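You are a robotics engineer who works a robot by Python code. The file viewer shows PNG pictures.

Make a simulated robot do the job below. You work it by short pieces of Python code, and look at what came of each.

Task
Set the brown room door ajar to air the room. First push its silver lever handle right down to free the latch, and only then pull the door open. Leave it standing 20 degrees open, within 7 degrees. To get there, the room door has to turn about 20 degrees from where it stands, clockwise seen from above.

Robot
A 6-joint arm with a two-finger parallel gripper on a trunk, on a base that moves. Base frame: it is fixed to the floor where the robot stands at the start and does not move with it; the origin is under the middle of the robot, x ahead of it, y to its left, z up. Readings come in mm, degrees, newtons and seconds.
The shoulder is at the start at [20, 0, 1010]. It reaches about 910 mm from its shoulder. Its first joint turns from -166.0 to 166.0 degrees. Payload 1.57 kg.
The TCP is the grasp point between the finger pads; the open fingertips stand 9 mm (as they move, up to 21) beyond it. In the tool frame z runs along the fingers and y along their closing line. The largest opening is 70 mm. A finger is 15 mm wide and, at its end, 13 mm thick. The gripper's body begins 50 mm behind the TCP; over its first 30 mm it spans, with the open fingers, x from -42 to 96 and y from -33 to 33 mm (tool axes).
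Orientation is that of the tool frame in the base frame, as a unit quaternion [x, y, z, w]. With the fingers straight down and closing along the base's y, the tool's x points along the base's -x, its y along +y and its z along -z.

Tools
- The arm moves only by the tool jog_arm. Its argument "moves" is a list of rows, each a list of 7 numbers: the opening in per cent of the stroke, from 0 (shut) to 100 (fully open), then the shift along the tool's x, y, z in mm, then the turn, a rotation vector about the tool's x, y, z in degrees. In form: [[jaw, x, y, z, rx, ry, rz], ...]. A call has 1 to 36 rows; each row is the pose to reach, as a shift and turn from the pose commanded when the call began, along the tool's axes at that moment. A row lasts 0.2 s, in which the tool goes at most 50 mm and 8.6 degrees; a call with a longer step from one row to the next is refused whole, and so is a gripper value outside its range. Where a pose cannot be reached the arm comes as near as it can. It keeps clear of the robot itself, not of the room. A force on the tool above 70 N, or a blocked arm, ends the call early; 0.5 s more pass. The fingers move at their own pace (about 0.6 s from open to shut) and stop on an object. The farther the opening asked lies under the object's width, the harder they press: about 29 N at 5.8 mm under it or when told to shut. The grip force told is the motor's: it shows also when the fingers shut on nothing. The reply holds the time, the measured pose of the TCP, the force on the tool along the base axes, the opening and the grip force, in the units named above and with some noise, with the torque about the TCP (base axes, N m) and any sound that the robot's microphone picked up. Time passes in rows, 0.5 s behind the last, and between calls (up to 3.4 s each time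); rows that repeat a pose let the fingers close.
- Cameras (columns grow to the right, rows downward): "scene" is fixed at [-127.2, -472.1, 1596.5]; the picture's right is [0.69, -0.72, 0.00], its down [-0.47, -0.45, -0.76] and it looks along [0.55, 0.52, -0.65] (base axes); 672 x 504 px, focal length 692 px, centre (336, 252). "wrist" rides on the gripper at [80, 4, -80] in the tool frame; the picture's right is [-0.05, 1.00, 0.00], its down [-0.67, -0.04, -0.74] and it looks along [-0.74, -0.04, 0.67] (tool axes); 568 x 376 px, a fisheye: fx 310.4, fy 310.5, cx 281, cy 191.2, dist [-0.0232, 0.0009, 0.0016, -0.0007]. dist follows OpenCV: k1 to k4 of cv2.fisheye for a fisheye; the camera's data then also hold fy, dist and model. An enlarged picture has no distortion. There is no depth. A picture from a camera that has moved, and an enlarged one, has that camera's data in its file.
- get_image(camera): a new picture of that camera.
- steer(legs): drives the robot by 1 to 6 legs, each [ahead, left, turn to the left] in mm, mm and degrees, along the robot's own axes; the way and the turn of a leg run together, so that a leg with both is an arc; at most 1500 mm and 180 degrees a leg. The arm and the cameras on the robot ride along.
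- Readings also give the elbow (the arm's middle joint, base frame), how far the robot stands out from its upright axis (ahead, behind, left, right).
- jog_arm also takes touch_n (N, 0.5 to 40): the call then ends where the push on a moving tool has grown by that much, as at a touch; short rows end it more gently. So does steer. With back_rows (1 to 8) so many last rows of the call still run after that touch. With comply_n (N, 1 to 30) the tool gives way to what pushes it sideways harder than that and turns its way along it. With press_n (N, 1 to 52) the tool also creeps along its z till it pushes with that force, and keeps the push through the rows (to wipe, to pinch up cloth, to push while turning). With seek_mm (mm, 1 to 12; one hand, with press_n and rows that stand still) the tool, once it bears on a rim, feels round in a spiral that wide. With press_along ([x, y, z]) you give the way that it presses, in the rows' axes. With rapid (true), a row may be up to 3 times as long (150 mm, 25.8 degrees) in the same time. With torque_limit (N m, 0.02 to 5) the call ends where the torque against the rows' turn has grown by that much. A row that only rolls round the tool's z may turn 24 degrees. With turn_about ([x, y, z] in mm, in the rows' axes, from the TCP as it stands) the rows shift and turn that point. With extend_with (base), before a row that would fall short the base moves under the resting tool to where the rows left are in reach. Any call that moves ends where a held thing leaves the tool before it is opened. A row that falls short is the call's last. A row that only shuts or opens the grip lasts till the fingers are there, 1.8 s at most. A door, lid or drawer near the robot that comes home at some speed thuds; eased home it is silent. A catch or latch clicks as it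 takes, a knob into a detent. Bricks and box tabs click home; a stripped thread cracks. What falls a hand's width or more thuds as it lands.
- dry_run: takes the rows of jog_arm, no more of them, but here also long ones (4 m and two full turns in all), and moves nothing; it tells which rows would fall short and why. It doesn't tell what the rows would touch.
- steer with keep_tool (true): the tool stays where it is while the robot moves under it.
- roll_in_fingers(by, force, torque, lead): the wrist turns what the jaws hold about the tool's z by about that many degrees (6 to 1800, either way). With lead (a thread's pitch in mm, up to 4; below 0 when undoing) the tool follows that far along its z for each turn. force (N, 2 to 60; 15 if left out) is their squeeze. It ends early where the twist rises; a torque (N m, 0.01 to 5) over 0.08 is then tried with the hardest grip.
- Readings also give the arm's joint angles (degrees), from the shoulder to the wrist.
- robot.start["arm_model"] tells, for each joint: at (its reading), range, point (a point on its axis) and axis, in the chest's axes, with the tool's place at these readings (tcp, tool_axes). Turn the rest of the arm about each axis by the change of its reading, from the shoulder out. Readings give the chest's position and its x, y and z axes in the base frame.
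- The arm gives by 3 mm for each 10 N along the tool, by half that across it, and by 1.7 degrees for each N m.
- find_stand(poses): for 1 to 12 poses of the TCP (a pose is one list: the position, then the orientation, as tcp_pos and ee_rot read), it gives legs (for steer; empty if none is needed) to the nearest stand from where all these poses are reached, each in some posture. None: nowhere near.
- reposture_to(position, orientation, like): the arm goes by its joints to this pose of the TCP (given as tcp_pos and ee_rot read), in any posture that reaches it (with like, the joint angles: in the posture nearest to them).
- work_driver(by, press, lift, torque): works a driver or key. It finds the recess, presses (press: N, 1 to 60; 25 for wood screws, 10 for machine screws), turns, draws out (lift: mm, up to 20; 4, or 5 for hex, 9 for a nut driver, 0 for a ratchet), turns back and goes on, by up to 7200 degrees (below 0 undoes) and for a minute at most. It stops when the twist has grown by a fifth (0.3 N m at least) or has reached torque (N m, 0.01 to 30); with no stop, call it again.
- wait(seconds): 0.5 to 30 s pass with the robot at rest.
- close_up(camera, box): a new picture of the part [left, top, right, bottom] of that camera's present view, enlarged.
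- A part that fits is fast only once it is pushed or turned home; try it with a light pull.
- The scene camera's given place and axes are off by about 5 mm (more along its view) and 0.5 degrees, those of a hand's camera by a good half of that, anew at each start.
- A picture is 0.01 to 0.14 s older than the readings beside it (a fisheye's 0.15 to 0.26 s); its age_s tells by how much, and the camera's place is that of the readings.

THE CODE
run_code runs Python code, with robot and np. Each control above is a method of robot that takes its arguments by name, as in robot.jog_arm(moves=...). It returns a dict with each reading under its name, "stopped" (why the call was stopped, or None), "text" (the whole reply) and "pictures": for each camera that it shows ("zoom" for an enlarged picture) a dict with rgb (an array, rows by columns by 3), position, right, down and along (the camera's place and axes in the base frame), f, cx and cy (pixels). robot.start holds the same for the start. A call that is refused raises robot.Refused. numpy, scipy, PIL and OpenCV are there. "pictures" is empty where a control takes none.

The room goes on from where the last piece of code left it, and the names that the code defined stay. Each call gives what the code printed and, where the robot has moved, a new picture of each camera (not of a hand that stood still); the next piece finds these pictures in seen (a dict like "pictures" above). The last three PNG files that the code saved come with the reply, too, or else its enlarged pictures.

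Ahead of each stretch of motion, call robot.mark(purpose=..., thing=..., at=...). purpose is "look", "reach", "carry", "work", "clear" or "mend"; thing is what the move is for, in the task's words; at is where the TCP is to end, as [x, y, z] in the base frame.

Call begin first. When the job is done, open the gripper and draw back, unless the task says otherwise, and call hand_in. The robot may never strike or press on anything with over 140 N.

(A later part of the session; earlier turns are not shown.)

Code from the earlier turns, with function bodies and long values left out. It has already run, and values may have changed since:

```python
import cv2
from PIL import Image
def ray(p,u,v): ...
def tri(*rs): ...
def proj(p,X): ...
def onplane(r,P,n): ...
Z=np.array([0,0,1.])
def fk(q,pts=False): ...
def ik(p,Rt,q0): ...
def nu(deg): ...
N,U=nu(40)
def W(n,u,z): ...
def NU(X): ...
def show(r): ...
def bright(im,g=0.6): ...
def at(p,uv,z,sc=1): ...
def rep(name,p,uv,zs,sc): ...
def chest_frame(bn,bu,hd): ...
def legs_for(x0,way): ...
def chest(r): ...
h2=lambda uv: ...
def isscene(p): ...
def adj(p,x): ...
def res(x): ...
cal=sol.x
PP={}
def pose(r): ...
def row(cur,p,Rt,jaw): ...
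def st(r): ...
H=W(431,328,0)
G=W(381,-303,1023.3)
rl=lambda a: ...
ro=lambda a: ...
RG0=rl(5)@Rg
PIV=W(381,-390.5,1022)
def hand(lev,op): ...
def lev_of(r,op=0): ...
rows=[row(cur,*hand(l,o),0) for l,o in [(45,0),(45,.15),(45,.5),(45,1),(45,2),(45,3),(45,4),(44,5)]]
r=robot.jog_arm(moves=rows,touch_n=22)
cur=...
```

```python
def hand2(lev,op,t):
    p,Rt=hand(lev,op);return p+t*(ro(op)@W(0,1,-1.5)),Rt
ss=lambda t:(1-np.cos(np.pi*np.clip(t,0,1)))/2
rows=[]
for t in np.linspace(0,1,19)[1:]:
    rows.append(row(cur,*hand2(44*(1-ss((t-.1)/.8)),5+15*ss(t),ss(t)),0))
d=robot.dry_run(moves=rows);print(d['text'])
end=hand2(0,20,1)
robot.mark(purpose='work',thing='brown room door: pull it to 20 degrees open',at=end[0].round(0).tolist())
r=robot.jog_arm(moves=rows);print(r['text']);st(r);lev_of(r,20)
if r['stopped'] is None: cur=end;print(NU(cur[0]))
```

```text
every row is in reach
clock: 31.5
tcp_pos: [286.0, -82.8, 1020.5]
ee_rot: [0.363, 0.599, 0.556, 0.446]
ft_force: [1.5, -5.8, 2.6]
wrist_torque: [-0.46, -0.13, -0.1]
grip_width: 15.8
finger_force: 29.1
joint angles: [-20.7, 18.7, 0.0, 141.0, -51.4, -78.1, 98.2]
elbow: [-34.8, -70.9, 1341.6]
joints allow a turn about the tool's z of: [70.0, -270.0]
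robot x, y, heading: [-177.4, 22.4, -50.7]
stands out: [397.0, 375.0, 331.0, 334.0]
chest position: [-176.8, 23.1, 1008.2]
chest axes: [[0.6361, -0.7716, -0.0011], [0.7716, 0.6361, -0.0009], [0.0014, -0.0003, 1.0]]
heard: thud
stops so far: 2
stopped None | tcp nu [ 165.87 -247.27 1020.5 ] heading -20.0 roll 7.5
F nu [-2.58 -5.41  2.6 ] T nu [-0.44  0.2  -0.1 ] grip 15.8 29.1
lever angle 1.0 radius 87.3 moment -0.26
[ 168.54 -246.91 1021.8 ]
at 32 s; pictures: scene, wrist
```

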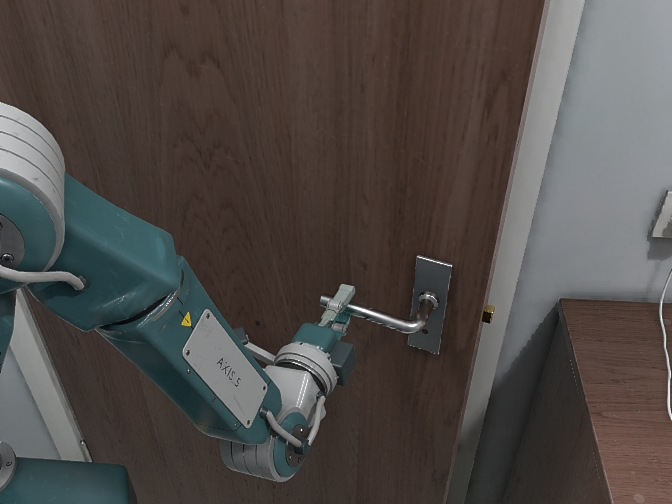

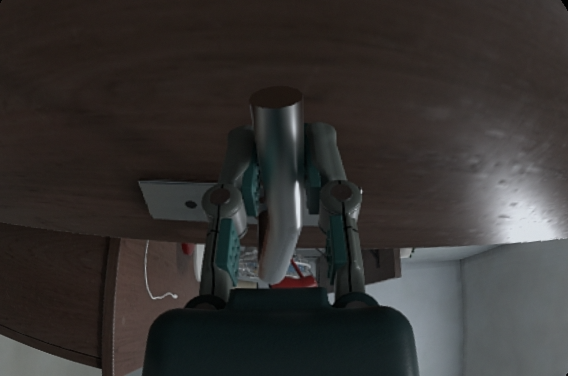

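```python
S5=seen['scene'];W5=seen['wrist']
A5=robot.close_up(camera='scene',box=[360,245,520,365])['pictures']['zoom']
im=A5['rgb'].copy()
for op,col in [(19,(255,0,0)),(20,(0,255,0)),(21,(0,128,255))]:
    for k in ('key','bl','br','tl','tr'):
        uv=proj(adj(A5,cal),H+ro(op)@(PP[k]-H));cv2.circle(im,(int(round(uv[0])),int(round(uv[1]))),3,col,-1)
Image.fromarray(im).save('a.png')
zz=robot.close_up(camera='wrist',box=[110,200,450,376])['pictures']['zoom']
Image.fromarray(bright(zz['rgb'])).resize((1136,1136),Image.LANCZOS).save('b.png')
p0,Rt=cur
def back(dz,dx,up): return p0-dz*Rt[:,2]+dx*(ro(20)@U)+up*Z,Rt
crow=[row(cur,p0,Rt,65)]+[row(cur,*back(*a),j) for a,j in [((12,0,0),75),((35,-3,0),90),((58,-14,0),100),((80,-35,5),100),((97,-58,12),100),((105,-70,15),100)]]
print(robot.dry_run(moves=crow)['text'])
ch,Rc=chest(r)
for a in [(35,-3,0),(58,-14,0),(80,-35,5),(105,-70,15)]:
    print(NU(back(*a)[0]),ik(Rc.T@(back(*a)[0]-ch),Rc.T@Rt,r['joint angles']))
```

```text
every row is in reach
[ 134.63 -237.75 1021.8 ] (array([-15.38,  16.3 ,   0.  , 144.03, -56.7 , -78.96, 101.33]), 0.0)
[ 109.25 -240.22 1021.8 ] (array([-10.43,  16.02,   0.  , 144.55, -61.48, -80.51, 101.98]), 0.0)
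[  81.4  -252.43 1026.8 ] (array([ -4.77,  15.89,   0.  , 143.01, -67.16, -81.55, 104.37]), 0.0)
[  45.93 -276.77 1036.8 ] (array([  1.82,  16.46,   0.  , 138.72, -73.84, -82.74, 108.77]), 0.0)
at 32 s; pictures: scene, wrist, a.png, b.png
```

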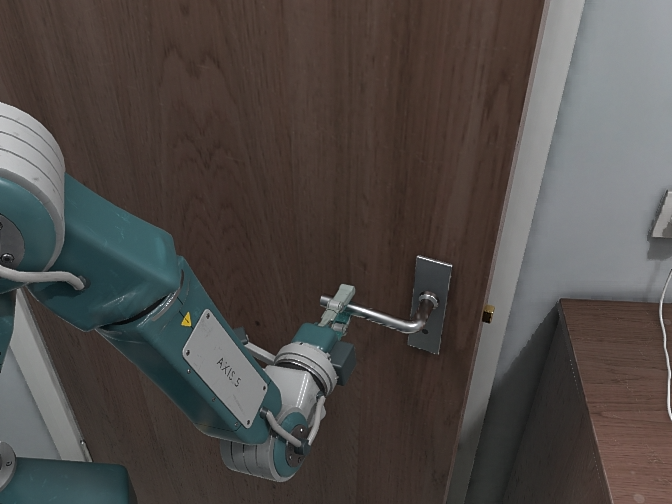

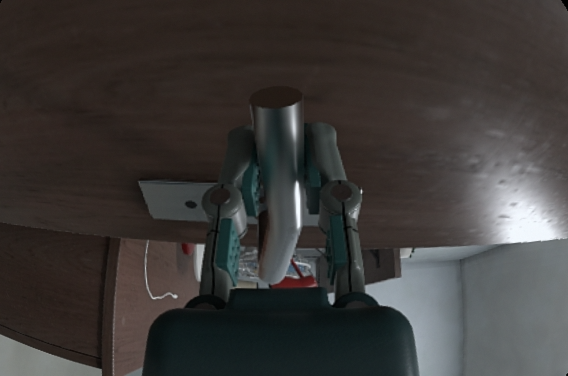

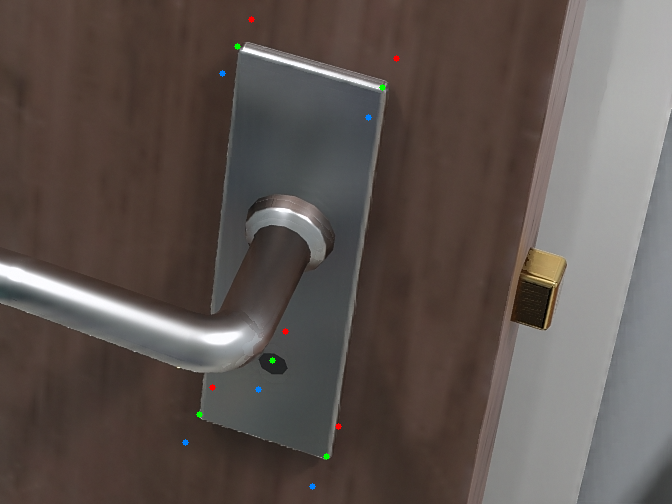

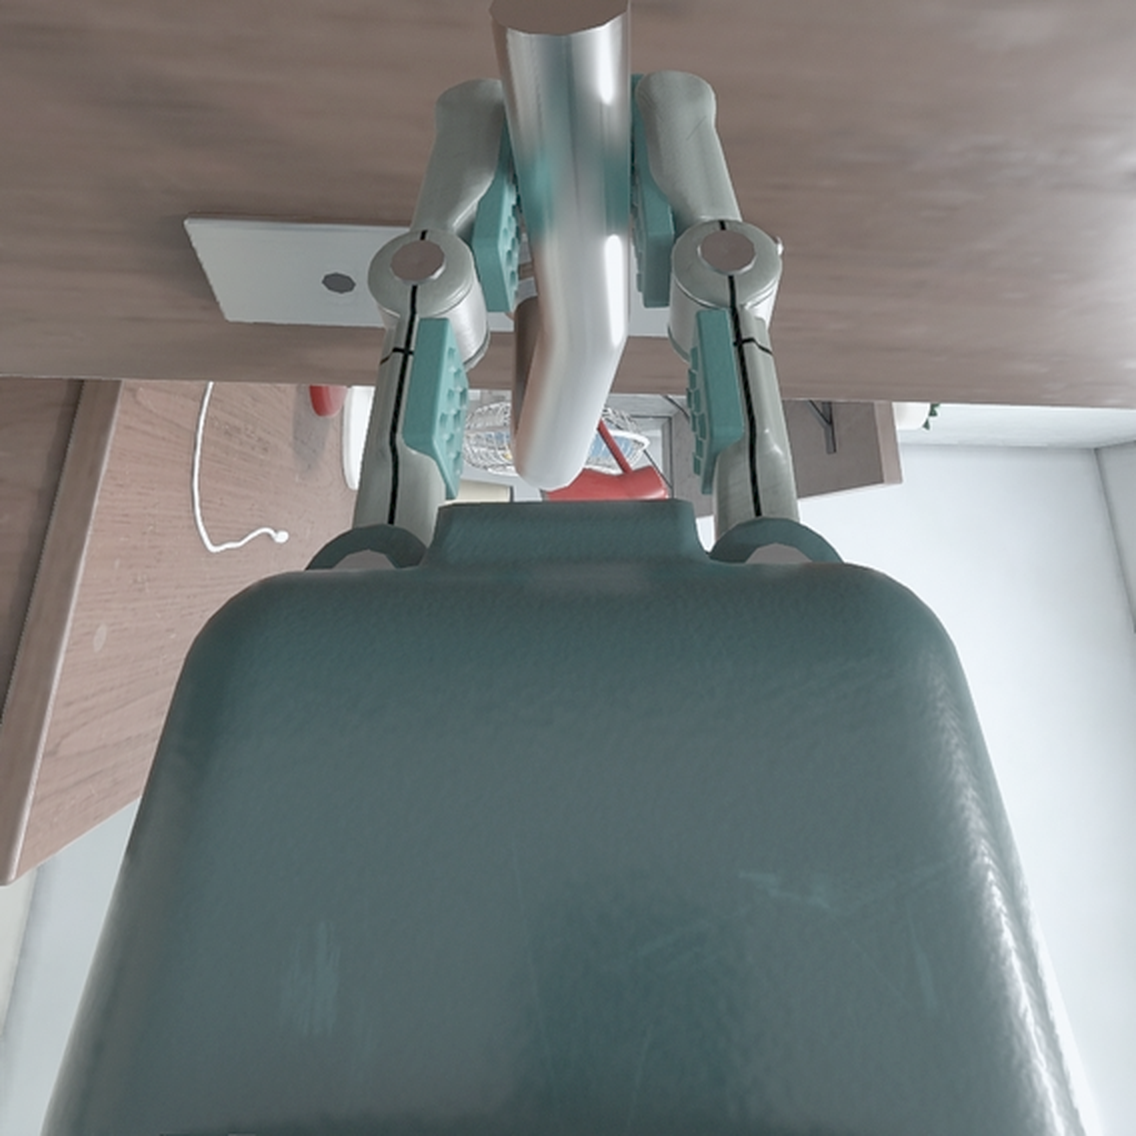

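```python
robot.mark(purpose='clear',thing='silver lever handle',at=back(105,-70,15)[0].round(0).tolist())
r=robot.jog_arm(moves=crow);print(r['text']);st(r)
def check(fn):
    A6=robot.close_up(camera='scene',box=[360,245,520,365])['pictures']['zoom']
    im=A6['rgb'].copy()
    for op,col in [(19,(255,0,0)),(20,(0,255,0)),(21,(0,128,255))]:
        for k in ('key','bl','br','tl','tr'):
            uv=proj(adj(A6,cal),H+ro(op)@(PP[k]-H));cv2.circle(im,(int(round(uv[0])),int(round(uv[1]))),3,col,-1)
    Image.fromarray(im).save(fn)
check('a.png')
```

```text
clock: 34.3
tcp_pos: [212.9, -183.1, 1034.2]
ee_rot: [0.366, 0.599, 0.561, 0.438]
ft_force: [0.2, 0.6, -0.5]
wrist_torque: [0.0, 0.0, 0.03]
grip_width: 69.9
finger_force: 0.0
joint angles: [2.0, 17.3, 0.0, 138.8, -74.1, -84.0, 106.4]
elbow: [-78.6, -107.9, 1345.8]
joints allow a turn about the tool's z of: [60.0, -270.0]
robot x, y, heading: [-177.4, 22.4, -50.7]
stands out: [428.0, 375.0, 331.0, 334.0]
chest position: [-177.0, 23.1, 1008.2]
chest axes: [[0.6361, -0.7716, -0.001], [0.7716, 0.6361, -0.0007], [0.0012, -0.0003, 1.0]]
stops so far: 2
stopped None | tcp nu [  45.4  -277.11 1034.2 ] heading -19.4 roll 6.6
F nu [ 0.54  0.33 -0.5 ] T nu [0.   0.   0.03] grip 69.9 0.0
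at 34 s; pictures: scene, wrist, a.png
```

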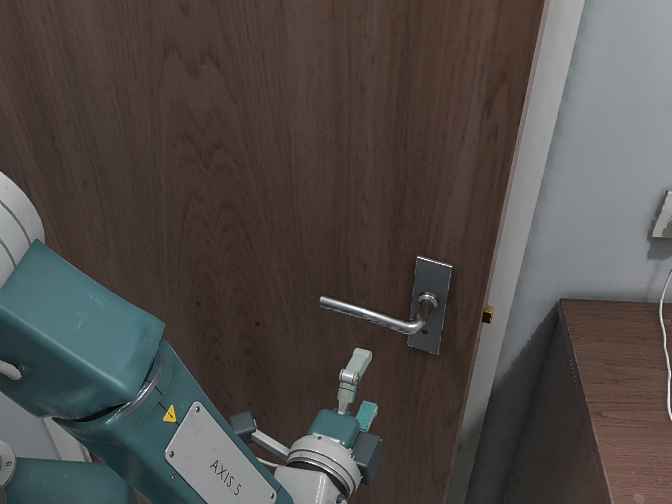

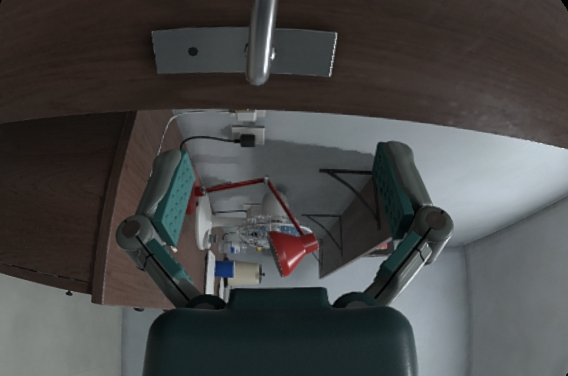

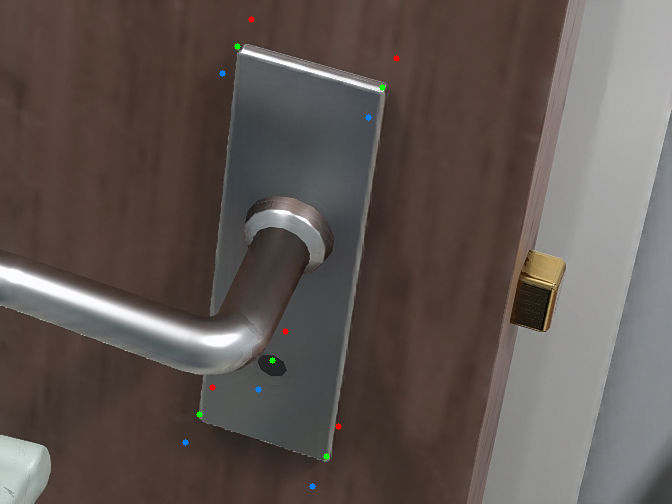

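```python
r=robot.wait(seconds=2);print(r['text']);check('a.png')
```

```text
clock: 36.3
tcp_pos: [213.0, -182.8, 1034.1]
ee_rot: [0.367, 0.599, 0.561, 0.439]
ft_force: [0.2, -0.4, 0.2]
mean force: [0.02, -0.12, 0.06]
wrist_torque: [0.02, 0.01, -0.02]
grip_width: 69.9
finger_force: 0.2
joint angles: [2.0, 17.3, 0.0, 138.8, -74.0, -84.0, 106.3]
elbow: [-79.8, -107.7, 1343.4]
robot x, y, heading: [-177.4, 22.3, -50.7]
stands out: [428.0, 375.0, 331.0, 334.0]
chest position: [-176.9, 23.1, 1008.2]
chest axes: [[0.6361, -0.7716, -0.001], [0.7716, 0.6361, -0.0008], [0.0012, -0.0003, 1.0]]
stops so far: 2
at 36 s; pictures: scene, wrist, a.png
```

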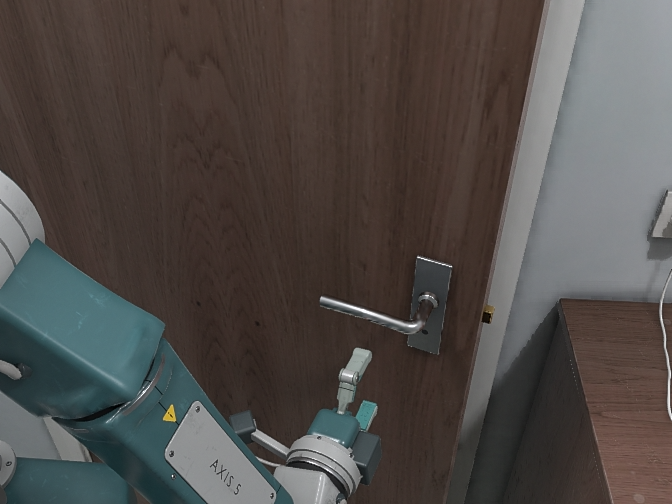

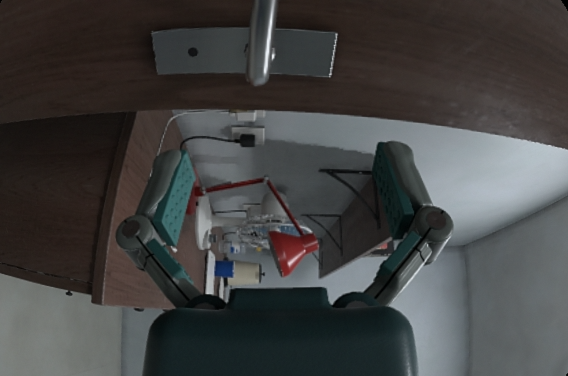

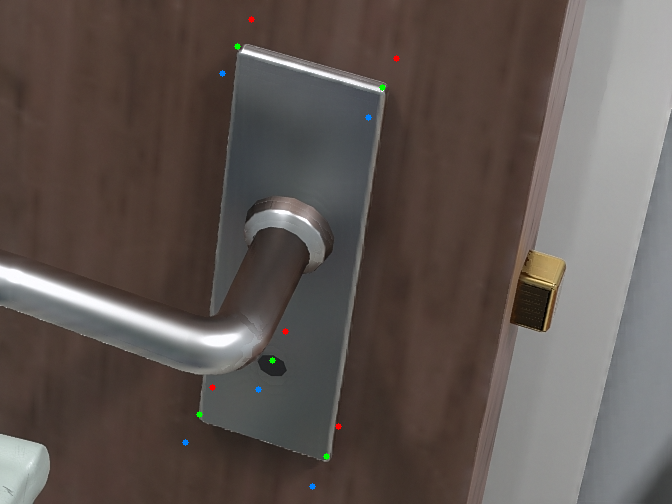

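Request:
hand_in()

```text
Handed in.
```

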